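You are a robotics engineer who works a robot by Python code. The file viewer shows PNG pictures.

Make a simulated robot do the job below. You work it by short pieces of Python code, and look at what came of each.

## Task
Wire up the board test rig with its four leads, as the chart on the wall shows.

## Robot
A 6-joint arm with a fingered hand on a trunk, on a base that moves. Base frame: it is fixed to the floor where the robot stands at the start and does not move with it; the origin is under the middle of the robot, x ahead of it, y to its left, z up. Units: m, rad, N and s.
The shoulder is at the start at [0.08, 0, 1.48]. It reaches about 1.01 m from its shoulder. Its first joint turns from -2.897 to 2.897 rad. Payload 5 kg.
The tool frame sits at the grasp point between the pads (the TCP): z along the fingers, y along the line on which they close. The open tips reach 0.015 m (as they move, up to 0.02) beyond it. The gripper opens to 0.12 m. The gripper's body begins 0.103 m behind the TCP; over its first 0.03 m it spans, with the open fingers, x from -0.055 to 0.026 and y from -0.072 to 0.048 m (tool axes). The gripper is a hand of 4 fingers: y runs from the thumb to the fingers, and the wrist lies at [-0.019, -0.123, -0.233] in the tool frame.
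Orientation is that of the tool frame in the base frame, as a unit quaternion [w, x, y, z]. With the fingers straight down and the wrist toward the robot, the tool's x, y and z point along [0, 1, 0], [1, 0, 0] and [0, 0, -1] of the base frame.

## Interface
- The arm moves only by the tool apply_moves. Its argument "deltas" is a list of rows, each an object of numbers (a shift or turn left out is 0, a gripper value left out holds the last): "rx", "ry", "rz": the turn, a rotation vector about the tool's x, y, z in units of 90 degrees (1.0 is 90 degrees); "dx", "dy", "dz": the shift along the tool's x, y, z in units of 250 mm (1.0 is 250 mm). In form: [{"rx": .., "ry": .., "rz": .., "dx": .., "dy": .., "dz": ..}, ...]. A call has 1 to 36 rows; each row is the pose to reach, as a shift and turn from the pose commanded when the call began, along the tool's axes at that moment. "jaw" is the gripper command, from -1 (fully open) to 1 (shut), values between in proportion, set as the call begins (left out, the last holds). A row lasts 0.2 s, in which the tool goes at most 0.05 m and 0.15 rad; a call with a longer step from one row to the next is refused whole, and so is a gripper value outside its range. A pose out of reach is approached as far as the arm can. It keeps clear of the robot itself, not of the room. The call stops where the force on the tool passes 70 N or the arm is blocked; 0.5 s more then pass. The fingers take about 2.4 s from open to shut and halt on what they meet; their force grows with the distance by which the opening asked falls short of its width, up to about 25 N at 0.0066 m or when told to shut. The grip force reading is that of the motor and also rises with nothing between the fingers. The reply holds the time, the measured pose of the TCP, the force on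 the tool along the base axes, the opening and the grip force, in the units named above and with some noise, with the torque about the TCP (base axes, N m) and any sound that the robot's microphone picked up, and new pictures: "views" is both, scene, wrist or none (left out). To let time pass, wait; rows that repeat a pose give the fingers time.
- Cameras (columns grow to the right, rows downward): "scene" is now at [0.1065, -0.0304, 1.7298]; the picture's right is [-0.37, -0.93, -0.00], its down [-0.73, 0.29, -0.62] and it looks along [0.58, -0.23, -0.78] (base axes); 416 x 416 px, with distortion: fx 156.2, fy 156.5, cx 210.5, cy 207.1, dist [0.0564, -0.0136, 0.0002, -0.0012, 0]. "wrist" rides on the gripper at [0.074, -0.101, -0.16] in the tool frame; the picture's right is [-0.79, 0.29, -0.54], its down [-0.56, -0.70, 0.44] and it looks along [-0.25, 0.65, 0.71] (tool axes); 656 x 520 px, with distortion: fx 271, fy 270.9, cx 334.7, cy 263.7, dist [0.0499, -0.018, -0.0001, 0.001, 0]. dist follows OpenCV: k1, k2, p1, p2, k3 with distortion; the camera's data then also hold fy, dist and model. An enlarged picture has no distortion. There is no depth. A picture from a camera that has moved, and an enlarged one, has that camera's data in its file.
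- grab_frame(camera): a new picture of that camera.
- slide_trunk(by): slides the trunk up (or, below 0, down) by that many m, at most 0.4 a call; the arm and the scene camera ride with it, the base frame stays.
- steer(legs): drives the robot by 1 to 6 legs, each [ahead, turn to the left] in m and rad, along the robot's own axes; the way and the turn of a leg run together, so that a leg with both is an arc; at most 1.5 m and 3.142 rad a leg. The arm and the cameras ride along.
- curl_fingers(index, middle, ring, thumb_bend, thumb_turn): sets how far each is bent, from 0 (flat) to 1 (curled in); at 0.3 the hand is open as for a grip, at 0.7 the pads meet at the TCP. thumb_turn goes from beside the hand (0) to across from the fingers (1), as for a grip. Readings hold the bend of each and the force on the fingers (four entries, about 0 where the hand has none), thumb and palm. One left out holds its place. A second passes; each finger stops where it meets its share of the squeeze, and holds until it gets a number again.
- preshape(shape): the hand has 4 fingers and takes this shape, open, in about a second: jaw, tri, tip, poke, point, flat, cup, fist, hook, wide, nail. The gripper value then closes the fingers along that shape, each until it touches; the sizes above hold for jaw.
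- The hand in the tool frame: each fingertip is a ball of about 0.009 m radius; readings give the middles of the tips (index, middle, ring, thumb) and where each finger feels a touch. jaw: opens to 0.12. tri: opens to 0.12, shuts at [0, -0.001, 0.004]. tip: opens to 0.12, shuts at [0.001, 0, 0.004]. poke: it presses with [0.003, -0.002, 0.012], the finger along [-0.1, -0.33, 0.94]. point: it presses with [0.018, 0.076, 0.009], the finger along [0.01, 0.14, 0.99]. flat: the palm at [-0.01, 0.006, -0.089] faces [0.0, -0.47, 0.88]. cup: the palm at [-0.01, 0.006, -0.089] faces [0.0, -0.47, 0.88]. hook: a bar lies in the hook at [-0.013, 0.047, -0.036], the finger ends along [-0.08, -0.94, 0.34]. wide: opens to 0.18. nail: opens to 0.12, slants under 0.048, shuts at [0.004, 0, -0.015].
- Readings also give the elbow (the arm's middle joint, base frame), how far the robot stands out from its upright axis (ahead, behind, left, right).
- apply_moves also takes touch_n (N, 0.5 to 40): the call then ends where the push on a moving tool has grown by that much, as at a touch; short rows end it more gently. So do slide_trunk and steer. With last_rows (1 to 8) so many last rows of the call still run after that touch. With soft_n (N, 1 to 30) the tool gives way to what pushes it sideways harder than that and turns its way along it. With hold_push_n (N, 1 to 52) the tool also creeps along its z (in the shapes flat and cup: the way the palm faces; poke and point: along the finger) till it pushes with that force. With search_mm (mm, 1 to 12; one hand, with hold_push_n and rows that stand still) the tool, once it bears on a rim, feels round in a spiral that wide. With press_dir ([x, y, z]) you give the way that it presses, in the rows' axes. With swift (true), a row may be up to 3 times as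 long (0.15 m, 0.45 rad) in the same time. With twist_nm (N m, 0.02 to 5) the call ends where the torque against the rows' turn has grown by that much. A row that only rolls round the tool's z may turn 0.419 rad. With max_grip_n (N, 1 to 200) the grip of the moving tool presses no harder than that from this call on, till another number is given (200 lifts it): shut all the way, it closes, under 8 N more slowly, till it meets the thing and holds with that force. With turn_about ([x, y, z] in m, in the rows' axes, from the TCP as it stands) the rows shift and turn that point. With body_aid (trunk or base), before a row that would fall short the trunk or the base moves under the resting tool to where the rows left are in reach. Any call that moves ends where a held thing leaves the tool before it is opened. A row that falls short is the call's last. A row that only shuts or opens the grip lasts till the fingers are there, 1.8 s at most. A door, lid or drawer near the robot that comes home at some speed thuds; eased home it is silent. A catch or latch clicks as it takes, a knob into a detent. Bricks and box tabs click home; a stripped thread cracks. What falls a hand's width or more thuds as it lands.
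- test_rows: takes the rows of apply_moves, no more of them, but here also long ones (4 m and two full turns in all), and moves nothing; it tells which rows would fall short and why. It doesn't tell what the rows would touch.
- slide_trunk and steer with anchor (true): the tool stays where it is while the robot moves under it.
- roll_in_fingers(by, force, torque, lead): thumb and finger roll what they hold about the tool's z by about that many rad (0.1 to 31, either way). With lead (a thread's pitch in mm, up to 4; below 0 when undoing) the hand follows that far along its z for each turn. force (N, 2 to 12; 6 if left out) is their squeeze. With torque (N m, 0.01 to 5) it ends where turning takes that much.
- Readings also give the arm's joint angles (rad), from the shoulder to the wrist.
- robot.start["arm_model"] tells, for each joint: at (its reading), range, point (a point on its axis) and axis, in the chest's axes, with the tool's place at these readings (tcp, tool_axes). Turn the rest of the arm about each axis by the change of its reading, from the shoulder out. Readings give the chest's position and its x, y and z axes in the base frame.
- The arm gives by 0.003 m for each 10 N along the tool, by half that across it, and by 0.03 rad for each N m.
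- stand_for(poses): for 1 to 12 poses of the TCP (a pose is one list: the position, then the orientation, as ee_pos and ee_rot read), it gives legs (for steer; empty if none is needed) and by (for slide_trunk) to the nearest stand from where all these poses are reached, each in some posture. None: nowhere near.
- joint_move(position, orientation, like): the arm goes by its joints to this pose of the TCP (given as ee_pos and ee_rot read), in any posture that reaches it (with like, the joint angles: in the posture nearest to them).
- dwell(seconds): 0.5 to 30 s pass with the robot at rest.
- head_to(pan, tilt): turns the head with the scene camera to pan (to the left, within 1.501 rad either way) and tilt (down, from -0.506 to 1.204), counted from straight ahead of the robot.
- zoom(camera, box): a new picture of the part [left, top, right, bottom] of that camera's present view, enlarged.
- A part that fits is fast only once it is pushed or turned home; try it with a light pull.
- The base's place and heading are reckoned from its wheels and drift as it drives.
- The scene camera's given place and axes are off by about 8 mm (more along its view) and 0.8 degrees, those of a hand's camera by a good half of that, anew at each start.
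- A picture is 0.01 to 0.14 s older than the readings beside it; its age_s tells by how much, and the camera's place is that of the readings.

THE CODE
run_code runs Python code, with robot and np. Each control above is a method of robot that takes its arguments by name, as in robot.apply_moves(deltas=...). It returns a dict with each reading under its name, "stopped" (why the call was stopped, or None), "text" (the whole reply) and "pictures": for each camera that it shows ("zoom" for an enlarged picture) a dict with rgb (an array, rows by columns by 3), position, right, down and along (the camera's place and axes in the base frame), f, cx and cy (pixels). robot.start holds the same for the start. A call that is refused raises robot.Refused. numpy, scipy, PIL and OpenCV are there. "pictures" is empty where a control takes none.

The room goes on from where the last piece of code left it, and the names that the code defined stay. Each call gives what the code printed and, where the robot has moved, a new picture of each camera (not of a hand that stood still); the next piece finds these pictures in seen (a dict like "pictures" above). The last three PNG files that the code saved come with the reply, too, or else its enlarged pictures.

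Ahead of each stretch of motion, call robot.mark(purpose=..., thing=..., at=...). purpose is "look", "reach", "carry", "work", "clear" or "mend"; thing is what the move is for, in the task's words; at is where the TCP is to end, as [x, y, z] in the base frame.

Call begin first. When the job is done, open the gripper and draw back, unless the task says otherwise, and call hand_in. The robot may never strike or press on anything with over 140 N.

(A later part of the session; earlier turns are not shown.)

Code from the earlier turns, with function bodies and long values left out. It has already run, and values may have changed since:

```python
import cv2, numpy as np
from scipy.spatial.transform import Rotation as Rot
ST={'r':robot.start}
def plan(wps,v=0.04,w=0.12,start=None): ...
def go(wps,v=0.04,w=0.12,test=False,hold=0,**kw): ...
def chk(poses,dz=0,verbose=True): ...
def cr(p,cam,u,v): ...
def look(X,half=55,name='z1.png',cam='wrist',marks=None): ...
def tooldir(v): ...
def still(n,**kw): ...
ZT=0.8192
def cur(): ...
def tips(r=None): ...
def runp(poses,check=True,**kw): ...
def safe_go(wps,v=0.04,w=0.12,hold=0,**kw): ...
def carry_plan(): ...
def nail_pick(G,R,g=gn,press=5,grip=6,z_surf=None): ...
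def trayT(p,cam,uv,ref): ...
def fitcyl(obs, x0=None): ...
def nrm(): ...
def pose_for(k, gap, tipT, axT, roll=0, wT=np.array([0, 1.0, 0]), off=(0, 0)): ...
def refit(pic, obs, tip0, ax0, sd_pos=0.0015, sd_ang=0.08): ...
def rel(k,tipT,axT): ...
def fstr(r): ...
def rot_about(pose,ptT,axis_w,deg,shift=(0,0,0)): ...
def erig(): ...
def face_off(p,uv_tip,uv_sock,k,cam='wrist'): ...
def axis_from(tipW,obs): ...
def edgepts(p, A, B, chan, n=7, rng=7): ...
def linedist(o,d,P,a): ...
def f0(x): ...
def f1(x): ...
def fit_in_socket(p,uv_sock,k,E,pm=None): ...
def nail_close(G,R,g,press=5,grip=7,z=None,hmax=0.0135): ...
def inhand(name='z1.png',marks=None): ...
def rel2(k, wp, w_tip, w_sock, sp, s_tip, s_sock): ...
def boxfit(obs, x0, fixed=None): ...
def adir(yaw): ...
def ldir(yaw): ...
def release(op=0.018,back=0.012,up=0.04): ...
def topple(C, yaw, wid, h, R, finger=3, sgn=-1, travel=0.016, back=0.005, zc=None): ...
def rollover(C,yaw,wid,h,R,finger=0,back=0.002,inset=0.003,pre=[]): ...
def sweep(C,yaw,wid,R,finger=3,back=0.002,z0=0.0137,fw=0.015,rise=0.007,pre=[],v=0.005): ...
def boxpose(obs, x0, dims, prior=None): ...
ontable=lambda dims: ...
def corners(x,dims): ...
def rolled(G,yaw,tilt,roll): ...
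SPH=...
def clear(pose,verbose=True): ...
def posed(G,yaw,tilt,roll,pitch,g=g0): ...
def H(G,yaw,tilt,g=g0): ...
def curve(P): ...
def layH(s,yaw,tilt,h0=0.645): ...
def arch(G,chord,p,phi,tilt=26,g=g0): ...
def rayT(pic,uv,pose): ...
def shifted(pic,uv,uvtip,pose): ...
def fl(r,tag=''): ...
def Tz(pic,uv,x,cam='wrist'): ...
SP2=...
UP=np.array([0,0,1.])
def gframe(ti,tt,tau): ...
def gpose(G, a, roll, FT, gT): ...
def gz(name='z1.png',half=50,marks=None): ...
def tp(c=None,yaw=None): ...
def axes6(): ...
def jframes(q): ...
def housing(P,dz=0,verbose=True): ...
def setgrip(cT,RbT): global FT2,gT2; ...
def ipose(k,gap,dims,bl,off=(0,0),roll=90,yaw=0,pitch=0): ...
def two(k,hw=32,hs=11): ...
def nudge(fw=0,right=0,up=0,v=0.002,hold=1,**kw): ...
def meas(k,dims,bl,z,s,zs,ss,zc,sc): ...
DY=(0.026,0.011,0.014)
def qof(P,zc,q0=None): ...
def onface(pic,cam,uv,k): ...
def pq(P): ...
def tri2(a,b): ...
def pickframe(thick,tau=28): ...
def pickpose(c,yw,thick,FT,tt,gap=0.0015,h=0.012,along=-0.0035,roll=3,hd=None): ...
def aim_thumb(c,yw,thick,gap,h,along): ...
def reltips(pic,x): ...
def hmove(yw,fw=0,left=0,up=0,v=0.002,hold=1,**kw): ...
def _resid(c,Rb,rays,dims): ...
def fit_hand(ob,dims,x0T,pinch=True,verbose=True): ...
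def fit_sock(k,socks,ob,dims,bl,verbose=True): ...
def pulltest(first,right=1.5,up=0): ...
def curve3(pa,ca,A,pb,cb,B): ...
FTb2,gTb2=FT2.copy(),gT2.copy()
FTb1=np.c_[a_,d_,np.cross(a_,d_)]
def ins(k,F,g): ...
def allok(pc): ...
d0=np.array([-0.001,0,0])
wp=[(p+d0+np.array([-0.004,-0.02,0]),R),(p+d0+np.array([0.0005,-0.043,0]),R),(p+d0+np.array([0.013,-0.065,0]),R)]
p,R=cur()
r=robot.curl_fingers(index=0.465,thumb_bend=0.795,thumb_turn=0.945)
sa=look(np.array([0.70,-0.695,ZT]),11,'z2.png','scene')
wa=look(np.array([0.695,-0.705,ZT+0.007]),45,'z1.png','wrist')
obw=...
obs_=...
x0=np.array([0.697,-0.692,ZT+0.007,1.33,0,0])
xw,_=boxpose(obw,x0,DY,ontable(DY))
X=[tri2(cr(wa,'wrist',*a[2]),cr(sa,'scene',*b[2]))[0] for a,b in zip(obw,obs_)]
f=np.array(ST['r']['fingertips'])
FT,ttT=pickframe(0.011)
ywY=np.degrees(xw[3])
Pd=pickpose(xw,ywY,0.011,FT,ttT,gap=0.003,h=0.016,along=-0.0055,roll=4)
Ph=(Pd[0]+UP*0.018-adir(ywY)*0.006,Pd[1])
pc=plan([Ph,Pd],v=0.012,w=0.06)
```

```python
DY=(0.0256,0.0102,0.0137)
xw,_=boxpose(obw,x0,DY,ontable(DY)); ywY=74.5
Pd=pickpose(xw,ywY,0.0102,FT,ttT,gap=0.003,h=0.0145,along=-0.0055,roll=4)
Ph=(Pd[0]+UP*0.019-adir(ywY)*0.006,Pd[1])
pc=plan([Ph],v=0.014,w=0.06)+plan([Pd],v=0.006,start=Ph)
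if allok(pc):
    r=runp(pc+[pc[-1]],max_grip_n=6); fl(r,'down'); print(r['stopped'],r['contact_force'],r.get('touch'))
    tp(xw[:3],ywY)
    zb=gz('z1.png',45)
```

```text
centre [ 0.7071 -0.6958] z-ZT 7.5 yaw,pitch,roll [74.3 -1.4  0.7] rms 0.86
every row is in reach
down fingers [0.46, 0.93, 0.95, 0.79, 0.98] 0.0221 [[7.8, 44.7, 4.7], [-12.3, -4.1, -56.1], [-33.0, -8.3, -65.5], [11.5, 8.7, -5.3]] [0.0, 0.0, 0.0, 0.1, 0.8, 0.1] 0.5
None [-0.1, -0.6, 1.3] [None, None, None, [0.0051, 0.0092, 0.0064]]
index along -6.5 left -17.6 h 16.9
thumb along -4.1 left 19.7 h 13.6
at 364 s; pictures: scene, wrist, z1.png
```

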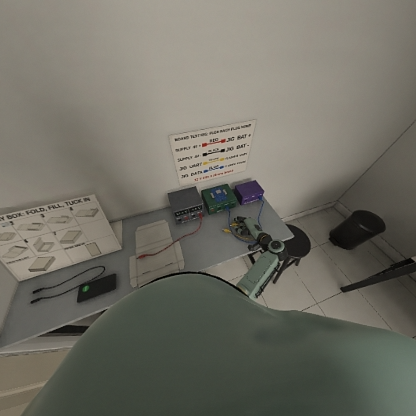

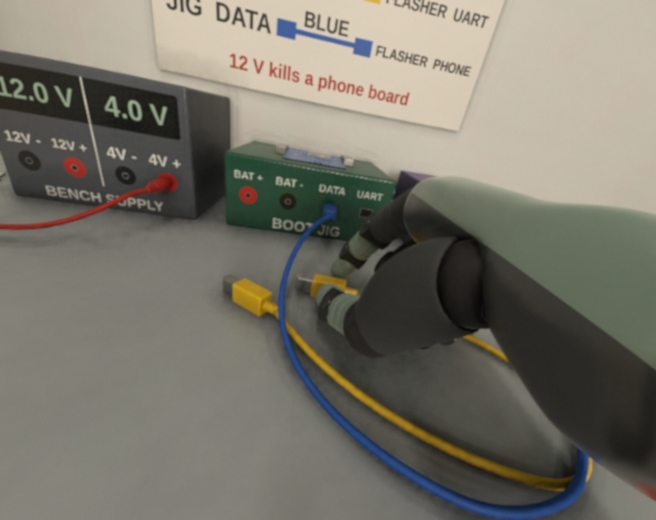

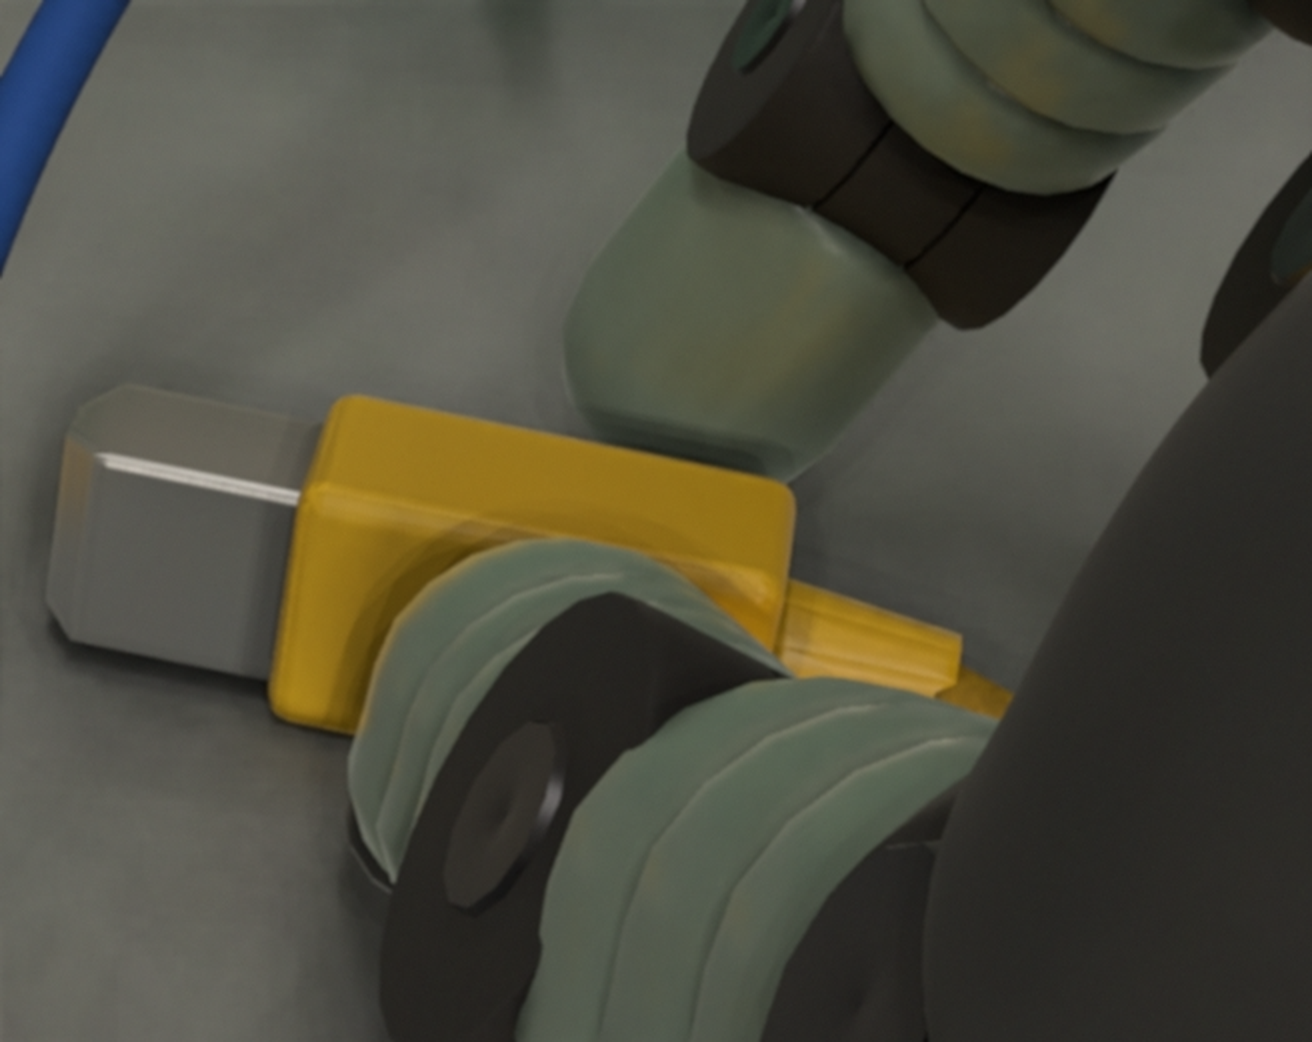

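```python
r=robot.curl_fingers(index=0.575); fl(r,'close'); print(r['contact_force'],r.get('touch'))
zd=gz('z1.png',45)
t=r.get('touch')
if t and t[0] and t[3]:
    r=still(1,max_grip_n=16); fl(r,'g16')
    r=robot.curl_fingers(index=0.595,thumb_bend=0.835); fl(r,'firm'); print(r['contact_force'],r.get('touch'))
    ze=gz('z2.png',45)
    robot.mark(purpose='carry',thing='yellow lead, first plug to FLASHER UART',at=list(map(float,ins('FU',FTb2,gTb2)[0])))
    r=hmove(ywY,-6,0,9,v=0.004,hold=0)
    zf=gz('z3.png',45)
```

```text
close fingers [0.52, 0.93, 0.95, 0.78, 0.98] 0.0135 [[8.9, 35.7, 5.3], [-12.3, -4.1, -56.1], [-33.0, -8.3, -65.5], [12.4, 8.3, -4.2]] [1.3, 0.1, 0.0, 0.0, 3.8, 0.0] 2.1
[0.4, -0.5, 2.5] [[0.0091, 0.0286, 0.0025], None, None, [0.0077, 0.0101, 0.0043]]
g16 fingers [0.53, 0.93, 0.95, 0.77, 0.97] 0.0132 [[8.9, 35.7, 5.3], [-12.3, -4.1, -56.1], [-33.0, -8.3, -65.5], [12.8, 8.8, -2.6]] [1.4, 0.0, 0.1, 0.0, 4.0, 0.1] 2.9
firm fingers [0.53, 0.93, 0.95, 0.78, 0.97] 0.0116 [[8.4, 34.6, 5.0], [-12.3, -4.1, -56.1], [-33.0, -8.3, -65.5], [14.4, 12.6, -7.5]] [4.6, 0.0, 0.1, 0.0, 4.5, 0.0] 4.3
[-0.2, 0.0, 0.7] [[0.0097, 0.0289, 0.0007], None, None, [0.0121, 0.0175, -0.0038]]
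None [0.0, 0.2, 0.3] [4.5, 0.0, 0.1, 0.0, 4.3, 0.1] [[8.4, 34.6, 5.0], [13.9, 10.6, -7.6]] [[0.01, 0.0288, 0.0017], None, None, [0.012, 0.0179, -0.0037]]
at 368 s; pictures: scene, wrist, z1.png, z2.png, z3.png
```

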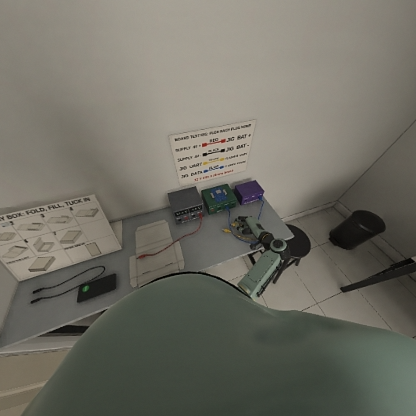

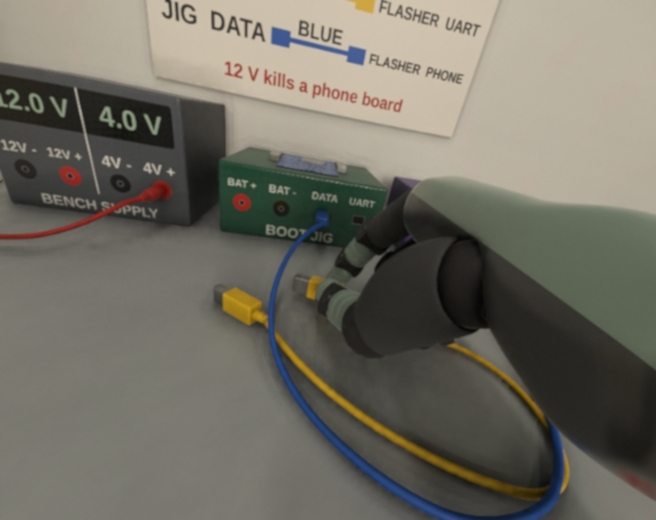

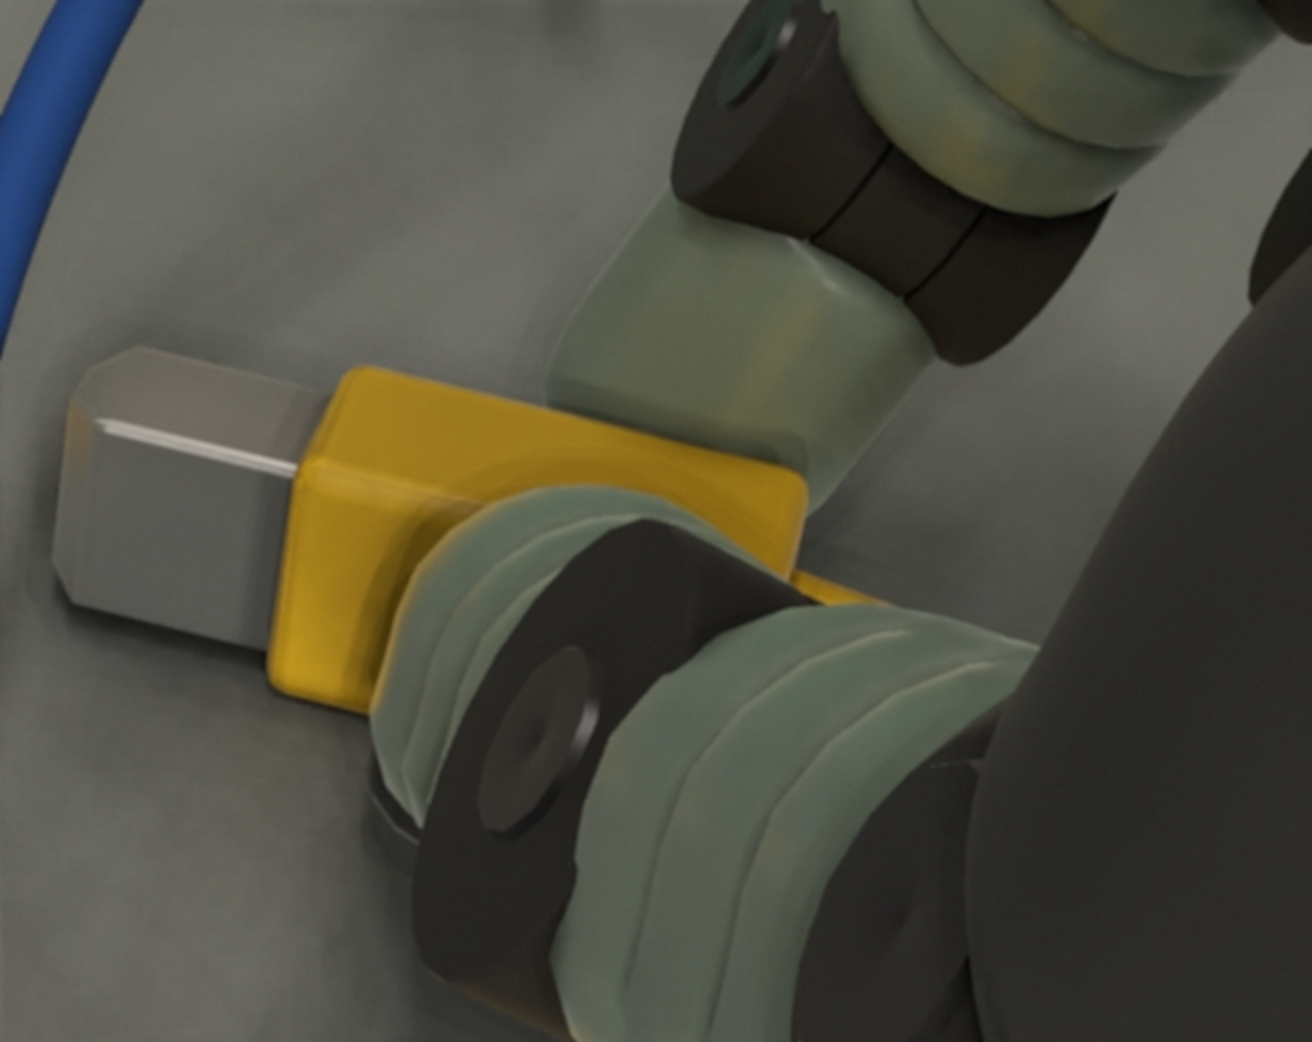

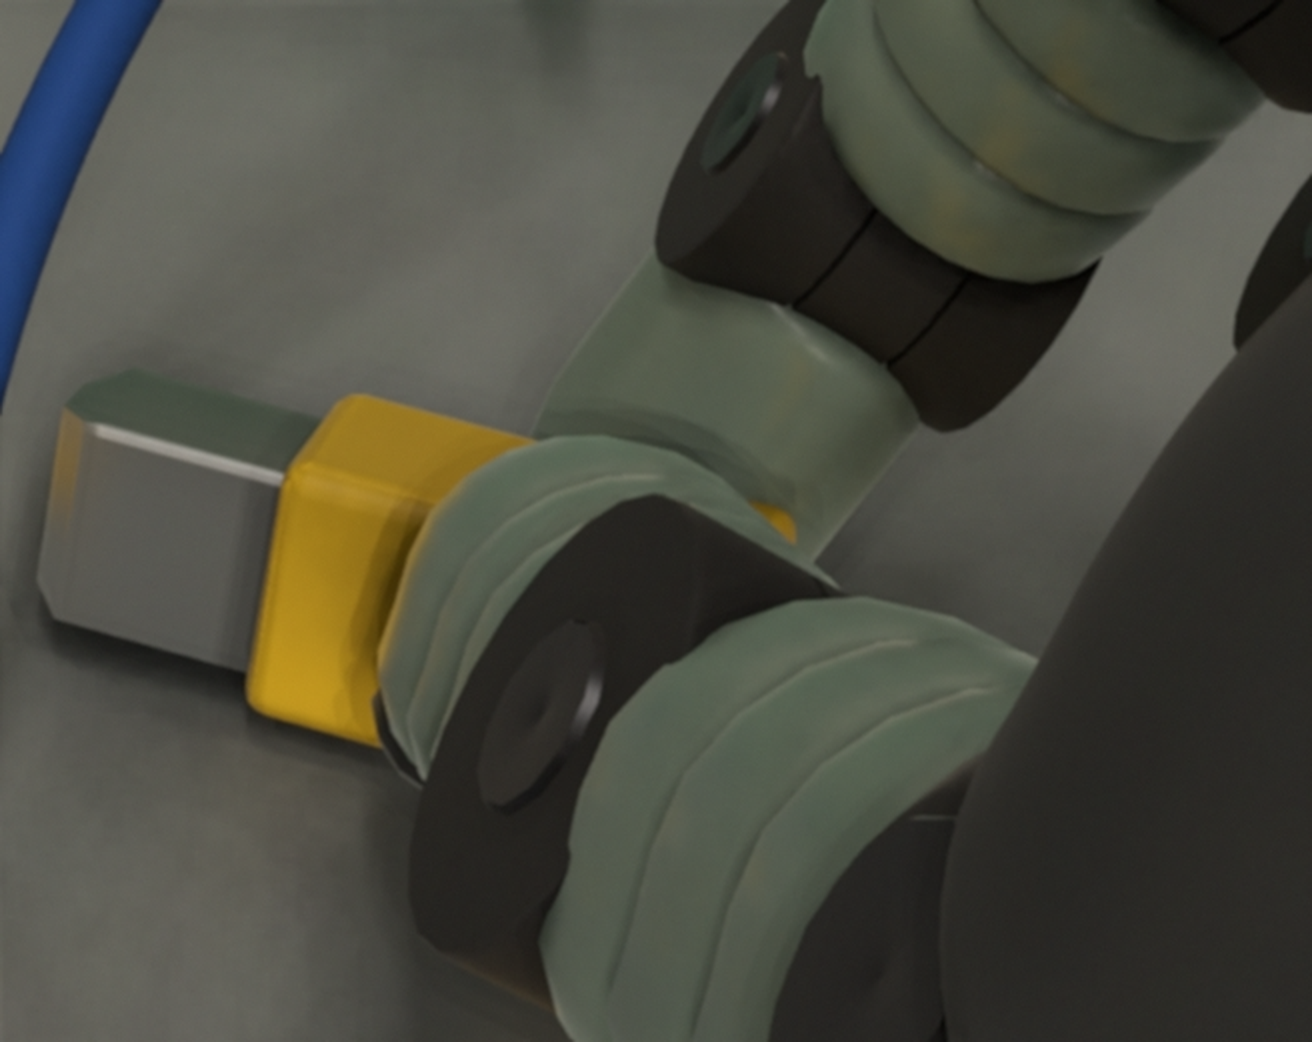

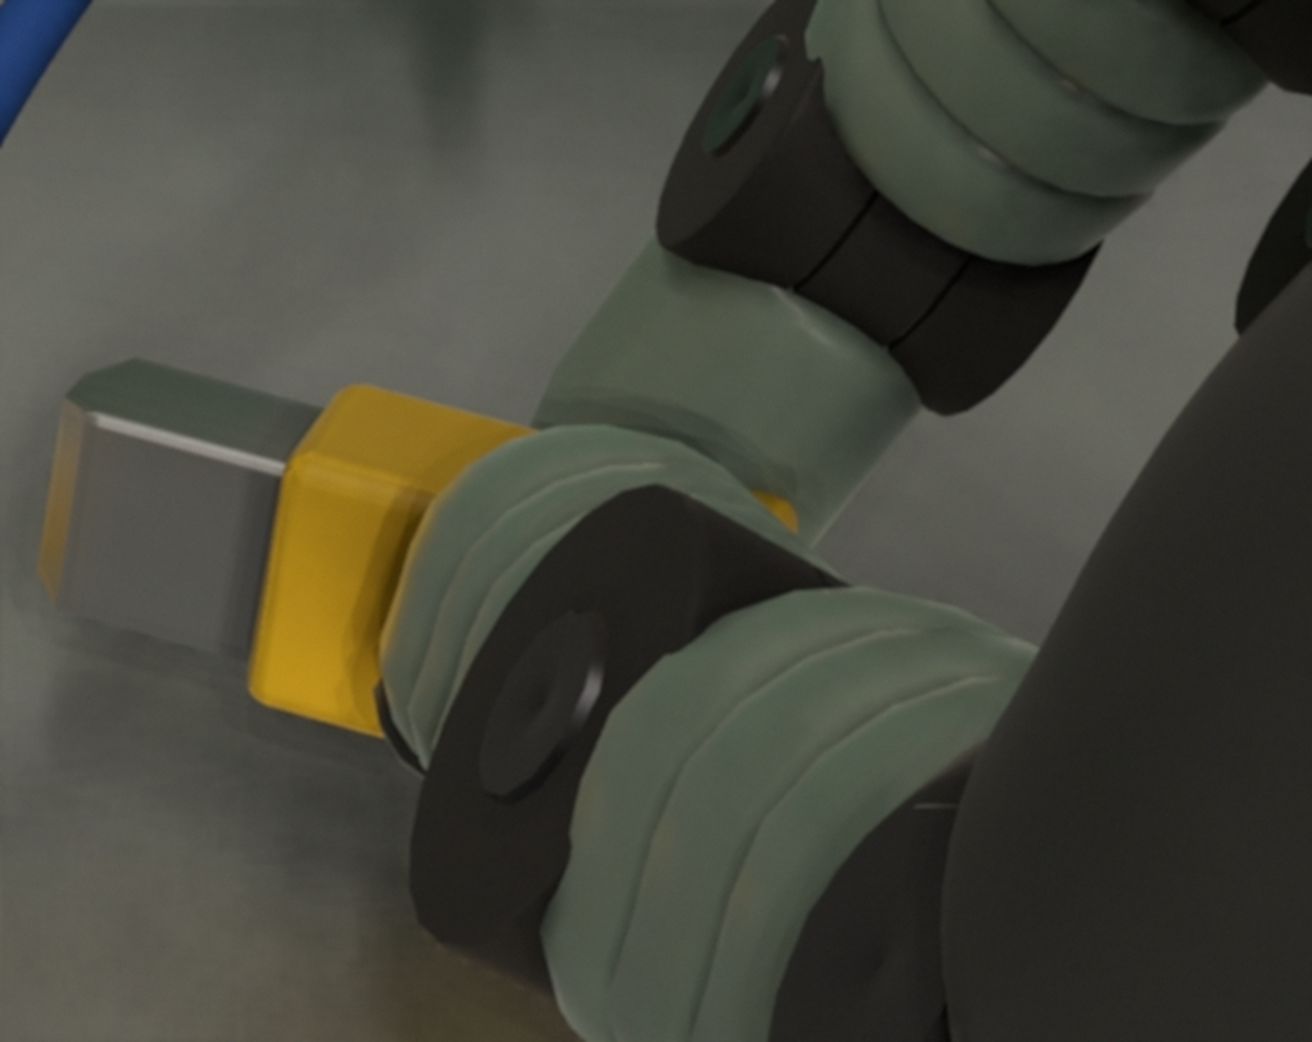

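```python
obf=[(zf,'wrist',(352,380),(1,-1,1)),(zf,'wrist',(287,463),(1,1,1)),(zf,'wrist',(244,699),(1,1,-1)),(zf,'wrist',(802,499),(-1,-1,1)),(zf,'wrist',(383,738),(0,1,-1))]
cT,RbT=fit_hand(obf,DY,(np.array([0.012,0.02,0.004]),np.c_[FTb1[:,0],-FTb1[:,1],-FTb1[:,2]]))
p,R=cur(); sg=look(p+R@cT,10,'z2.png','scene')
```

```text
centre [13.2 19.8  6.7] axis [ 0.858 -0.029  0.513] normal [-0.199  0.902  0.384] rms 0.25
 index [ -5.4 -13.7   5.5] thumb [-6.5 13.9  7.4] touch [[-5.6, -6.8, 6.2], [-6.3, 5.5, 6.6]]
at 368 s; pictures: z2.png
```

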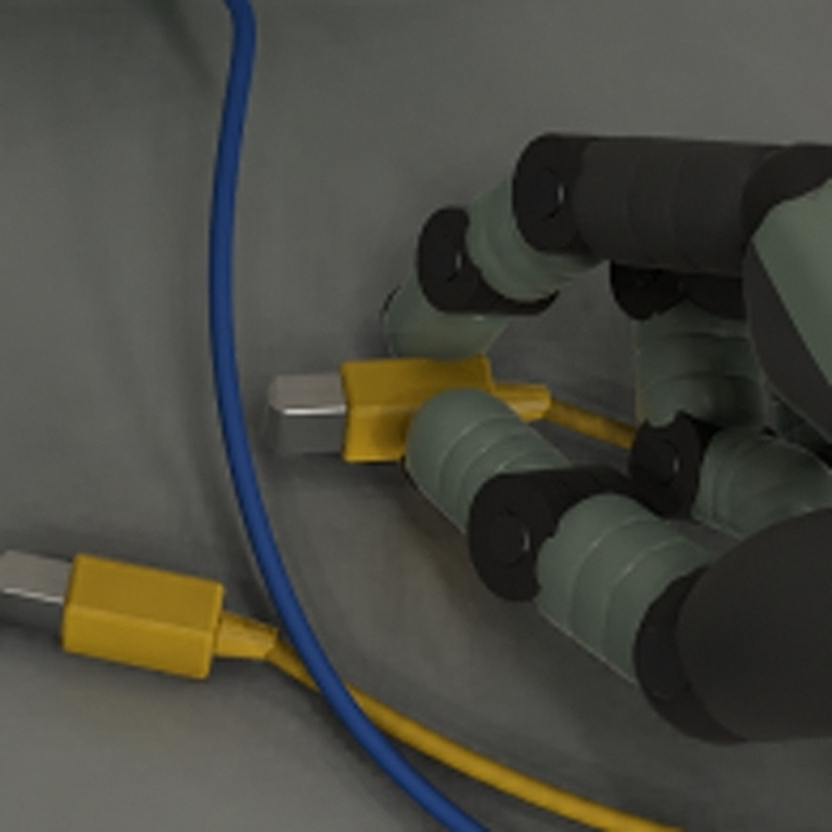

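```python
p,R=cur()
robot.mark(purpose='mend',thing='yellow lead, first plug: grip it lower',at=list(map(float,p-UP*0.009)))
cW=p+R@cT; aW=R@RbT[:,0]; print(cW,(cW[2]-ZT)*1e3,aW,R@RbT[:,1])
r=hmove(ywY,-4,0,-7.5,v=0.004,hold=0)
r=robot.curl_fingers(index=0.475,thumb_bend=0.795); fl(r,'open'); print(r['contact_force'],r.get('touch'))
zb=gz('z1.png',45)
```

```text
[ 0.7005 -0.6996  0.8364] 17.24574942136947 [ 0.3527  0.9356 -0.0172] [-0.9328  0.353   0.0727]
None [-0.5, 0.1, -0.2] [4.6, 0.0, 0.0, 0.0, 4.4, 0.0] [[8.4, 34.6, 5.0], [13.9, 10.6, -7.6]] [[0.0097, 0.0298, 0.0027], None, None, [0.0112, 0.0178, -0.0036]]
open fingers [0.47, 0.93, 0.95, 0.79, 0.99] 0.0199 [[7.7, 43.2, 5.0], [-12.3, -4.1, -56.1], [-33.0, -8.3, -65.5], [11.3, 8.9, -3.8]] [0.0, 0.0, 0.1, 0.0, 0.0, 0.0] 0.1
[-1.0, 1.1, -0.2] None
at 370 s; pictures: scene, wrist, z1.png
```

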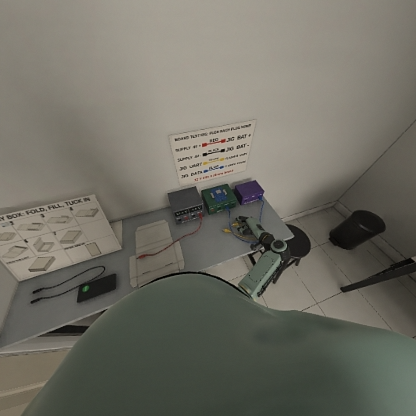

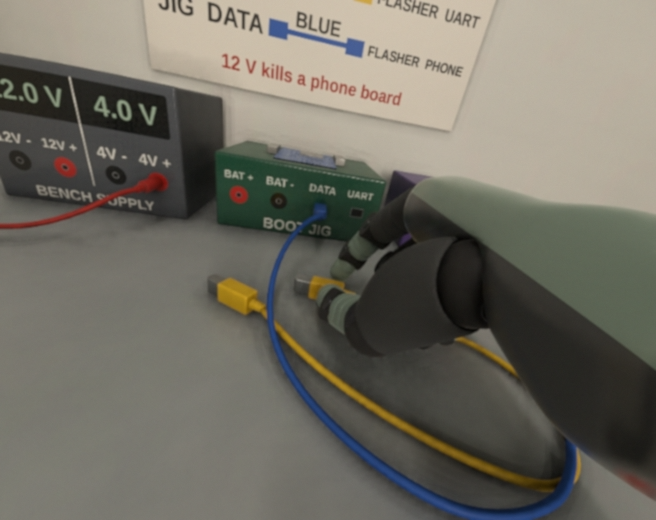

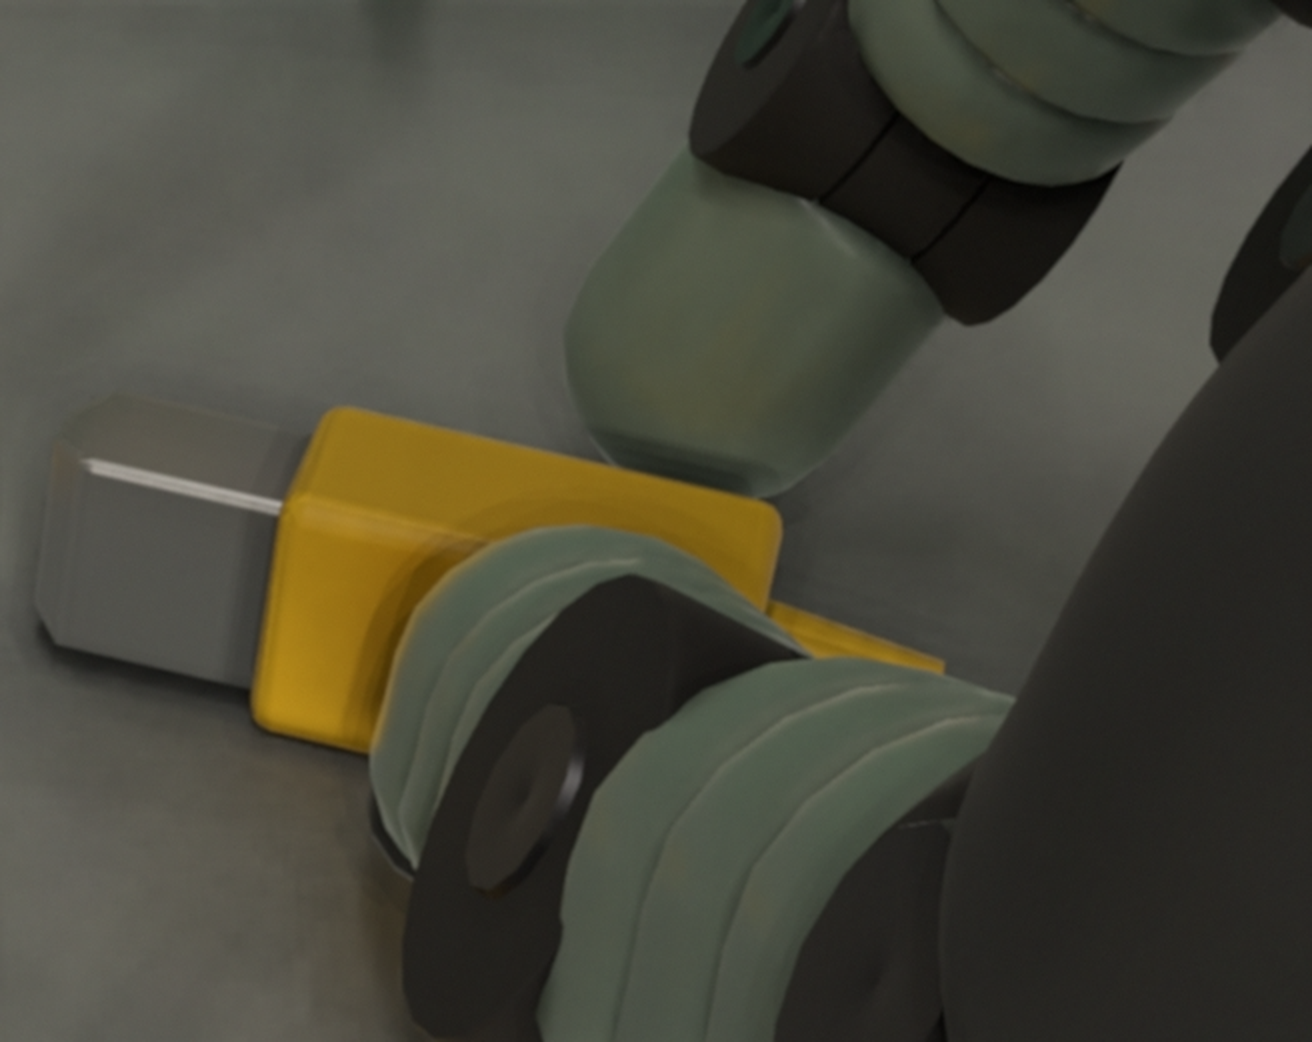

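```python
ob=[(zb,'wrist',(336,402),(1,-1,1)),(zb,'wrist',(283,503),(1,1,1)),(zb,'wrist',(247,725),(1,1,-1)),(zb,'wrist',(786,507),(-1,-1,1))]
ZT0=ZT
def ontable2(dims,dz):
    pr=ontable(dims); return pr
xa,_=boxpose(ob,xw,DY,ontable(DY)); reltips(zb,xa)
FT,ttT=pickframe(0.0102)
T=tips(); ywY=np.degrees(xa[3])
Gt=T[3]-ldir(ywY)*0.0008+UP*-0.0008+adir(ywY)*0.0005
Pn=gpose(Gt,adir(ywY),5.5,FT,ttT)
p,R=cur(); print('rot',np.degrees(Rot.from_matrix(Pn[1]@R.T).as_rotvec()).round(1)); 
print('closed index h',((Pn[0]+Pn[1]@np.array([0.008,0.0341,0.0052]))[2]-Gt[2])*1e3)
r=go([Pn],v=0.004,w=0.05,hold=1,max_grip_n=6); fl(r,'level'); print(r['contact_force'],r.get('touch')); tp(xa[:3],ywY)
if r['finger forces'][4]<0.4 and r['contact_force'][2]<1.0: r=hmove(ywY,0,0,-1.0)
zc=gz('z1.png',45)
```

```text
centre [ 0.703  -0.7045] z-ZT 7.3 yaw,pitch,roll [73.  -0.9 -1.1] rms 0.78
index along -7.0 left -18.0 h 16.5
thumb along -5.2 left 17.4 h 12.8
rot [1.4 6.2 1.3]
closed index h -2.5984793597697564
level fingers [0.47, 0.93, 0.95, 0.78, 0.99] 0.0203 [[7.7, 43.2, 5.0], [-12.3, -4.1, -56.1], [-33.0, -8.3, -65.5], [11.1, 9.1, -5.3]] [0.0, 0.0, 0.0, 0.0, 1.1, 0.0] 0.2
[0.1, -0.5, 1.4] [None, None, None, [0.0051, 0.0094, 0.0073]]
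index along -5.1 left -19.8 h 13.8
thumb along -5.1 left 15.9 h 15.1
at 371 s; pictures: scene, wrist, z1.png
```

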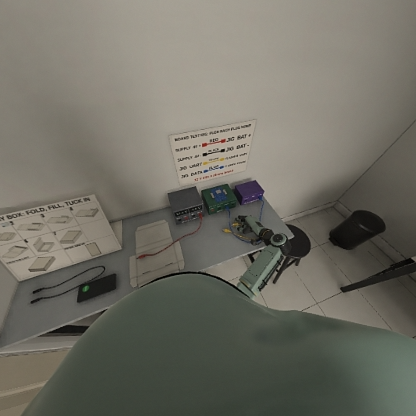

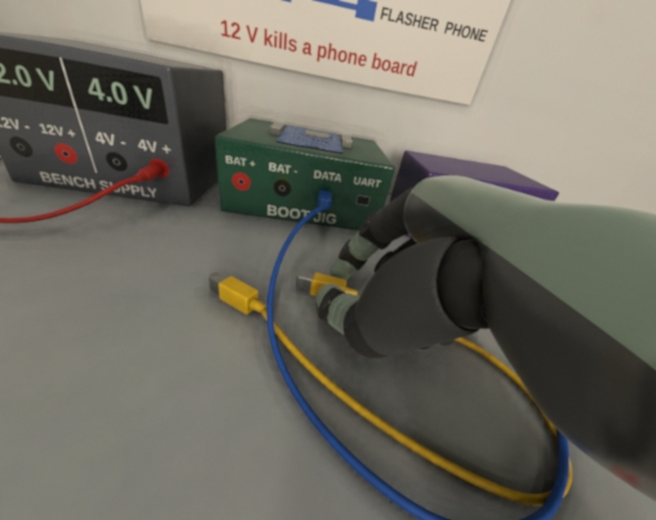

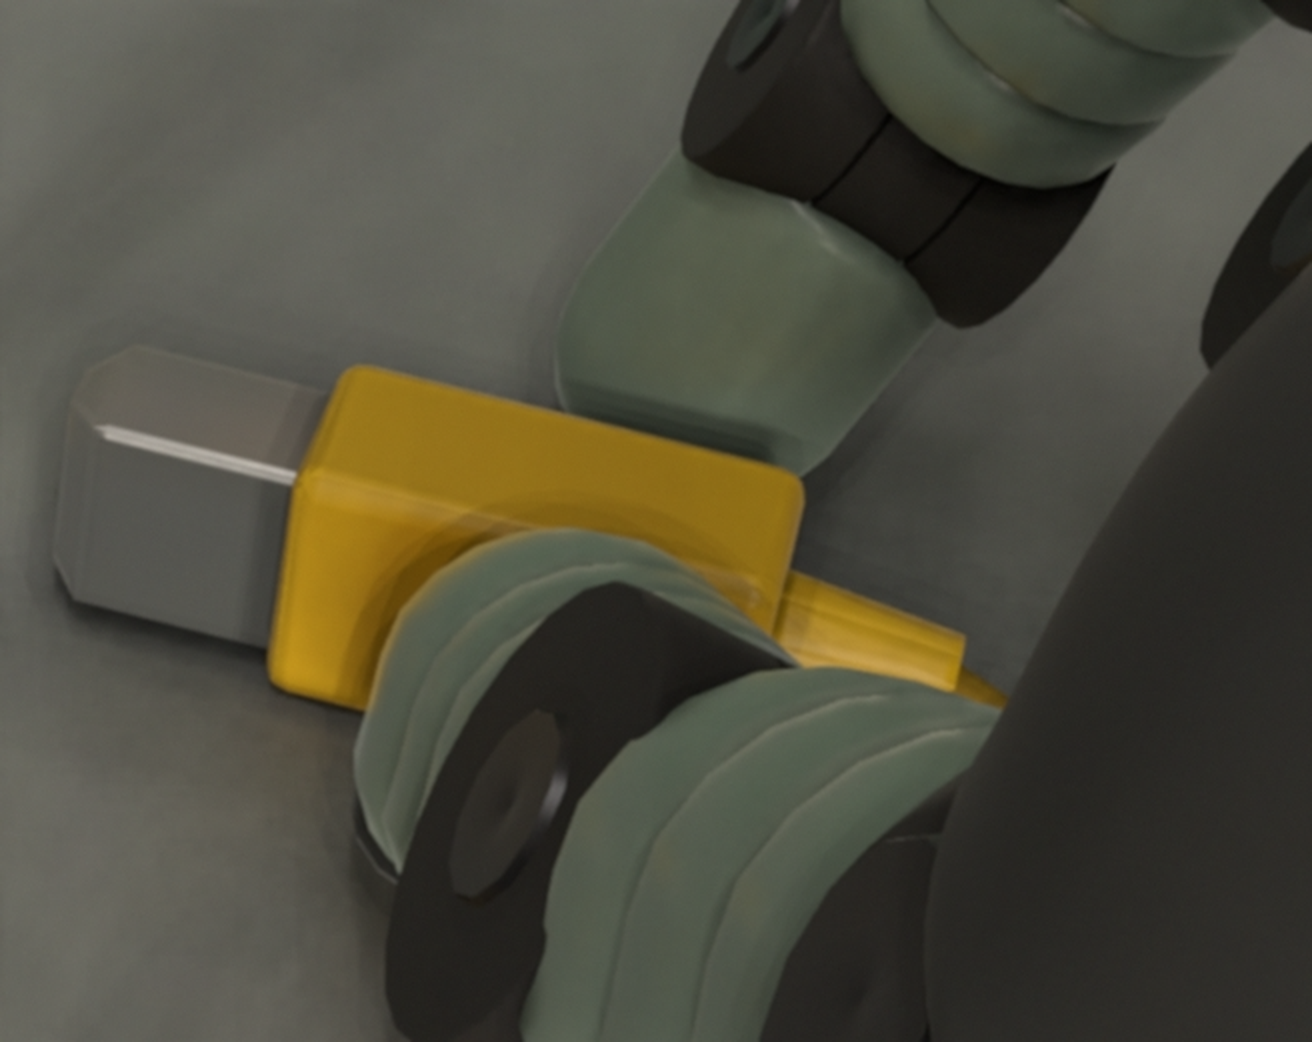

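```python
r=robot.curl_fingers(index=0.57); fl(r,'close'); print(r['contact_force'],r.get('touch'))
zd=gz('z1.png',45)
t=r.get('touch')
if t and t[0] and t[3]:
    r=still(1,max_grip_n=16); fl(r,'g16')
    r=robot.curl_fingers(index=0.595,thumb_bend=0.835); fl(r,'firm'); print(r['contact_force'],r.get('touch'))
    ze=gz('z2.png',45)
    robot.mark(purpose='carry',thing='yellow lead, first plug to FLASHER UART',at=list(map(float,ins('FU',FTb2,gTb2)[0])))
    r=hmove(ywY,-3,0,9,v=0.004,hold=0)
    zf=gz('z3.png',45)
```

```text
close fingers [0.51, 0.93, 0.95, 0.79, 0.98] 0.014 [[9.4, 36.5, 5.2], [-12.3, -4.1, -56.1], [-33.0, -8.3, -65.5], [12.9, 8.9, -4.1]] [1.6, 0.0, 0.1, 0.0, 1.2, 0.0] 1.5
[0.2, 0.2, 2.1] [[0.0061, 0.0342, 0.0094], None, None, [0.0085, 0.0151, 0.0025]]
g16 fingers [0.52, 0.93, 0.95, 0.78, 0.98] 0.0138 [[9.1, 34.8, 6.8], [-12.3, -4.1, -56.1], [-33.0, -8.3, -65.5], [11.8, 7.8, -3.3]] [1.2, 0.1, 0.0, 0.0, 3.0, 0.0] 2.0
firm fingers [0.52, 0.93, 0.95, 0.8, 0.98] 0.0116 [[7.7, 34.7, 6.5], [-12.3, -4.1, -56.1], [-33.0, -8.3, -65.5], [12.7, 11.9, -5.7]] [7.2, 0.0, 0.1, 0.0, 5.5, 0.1] 6.7
[-0.3, 0.6, 1.8] [[0.008, 0.0318, 0.0038], None, None, [0.0132, 0.018, -0.002]]
None [0.7, 0.1, 0.3] [5.4, 0.0, 0.0, 0.0, 5.2, 0.0] [[7.7, 34.7, 6.5], [12.9, 10.9, -6.2]] [[0.0096, 0.0303, 0.0014], None, None, [0.0111, 0.0173, -0.0012]]
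at 375 s; pictures: scene, wrist, z1.png, z2.png, z3.png
```

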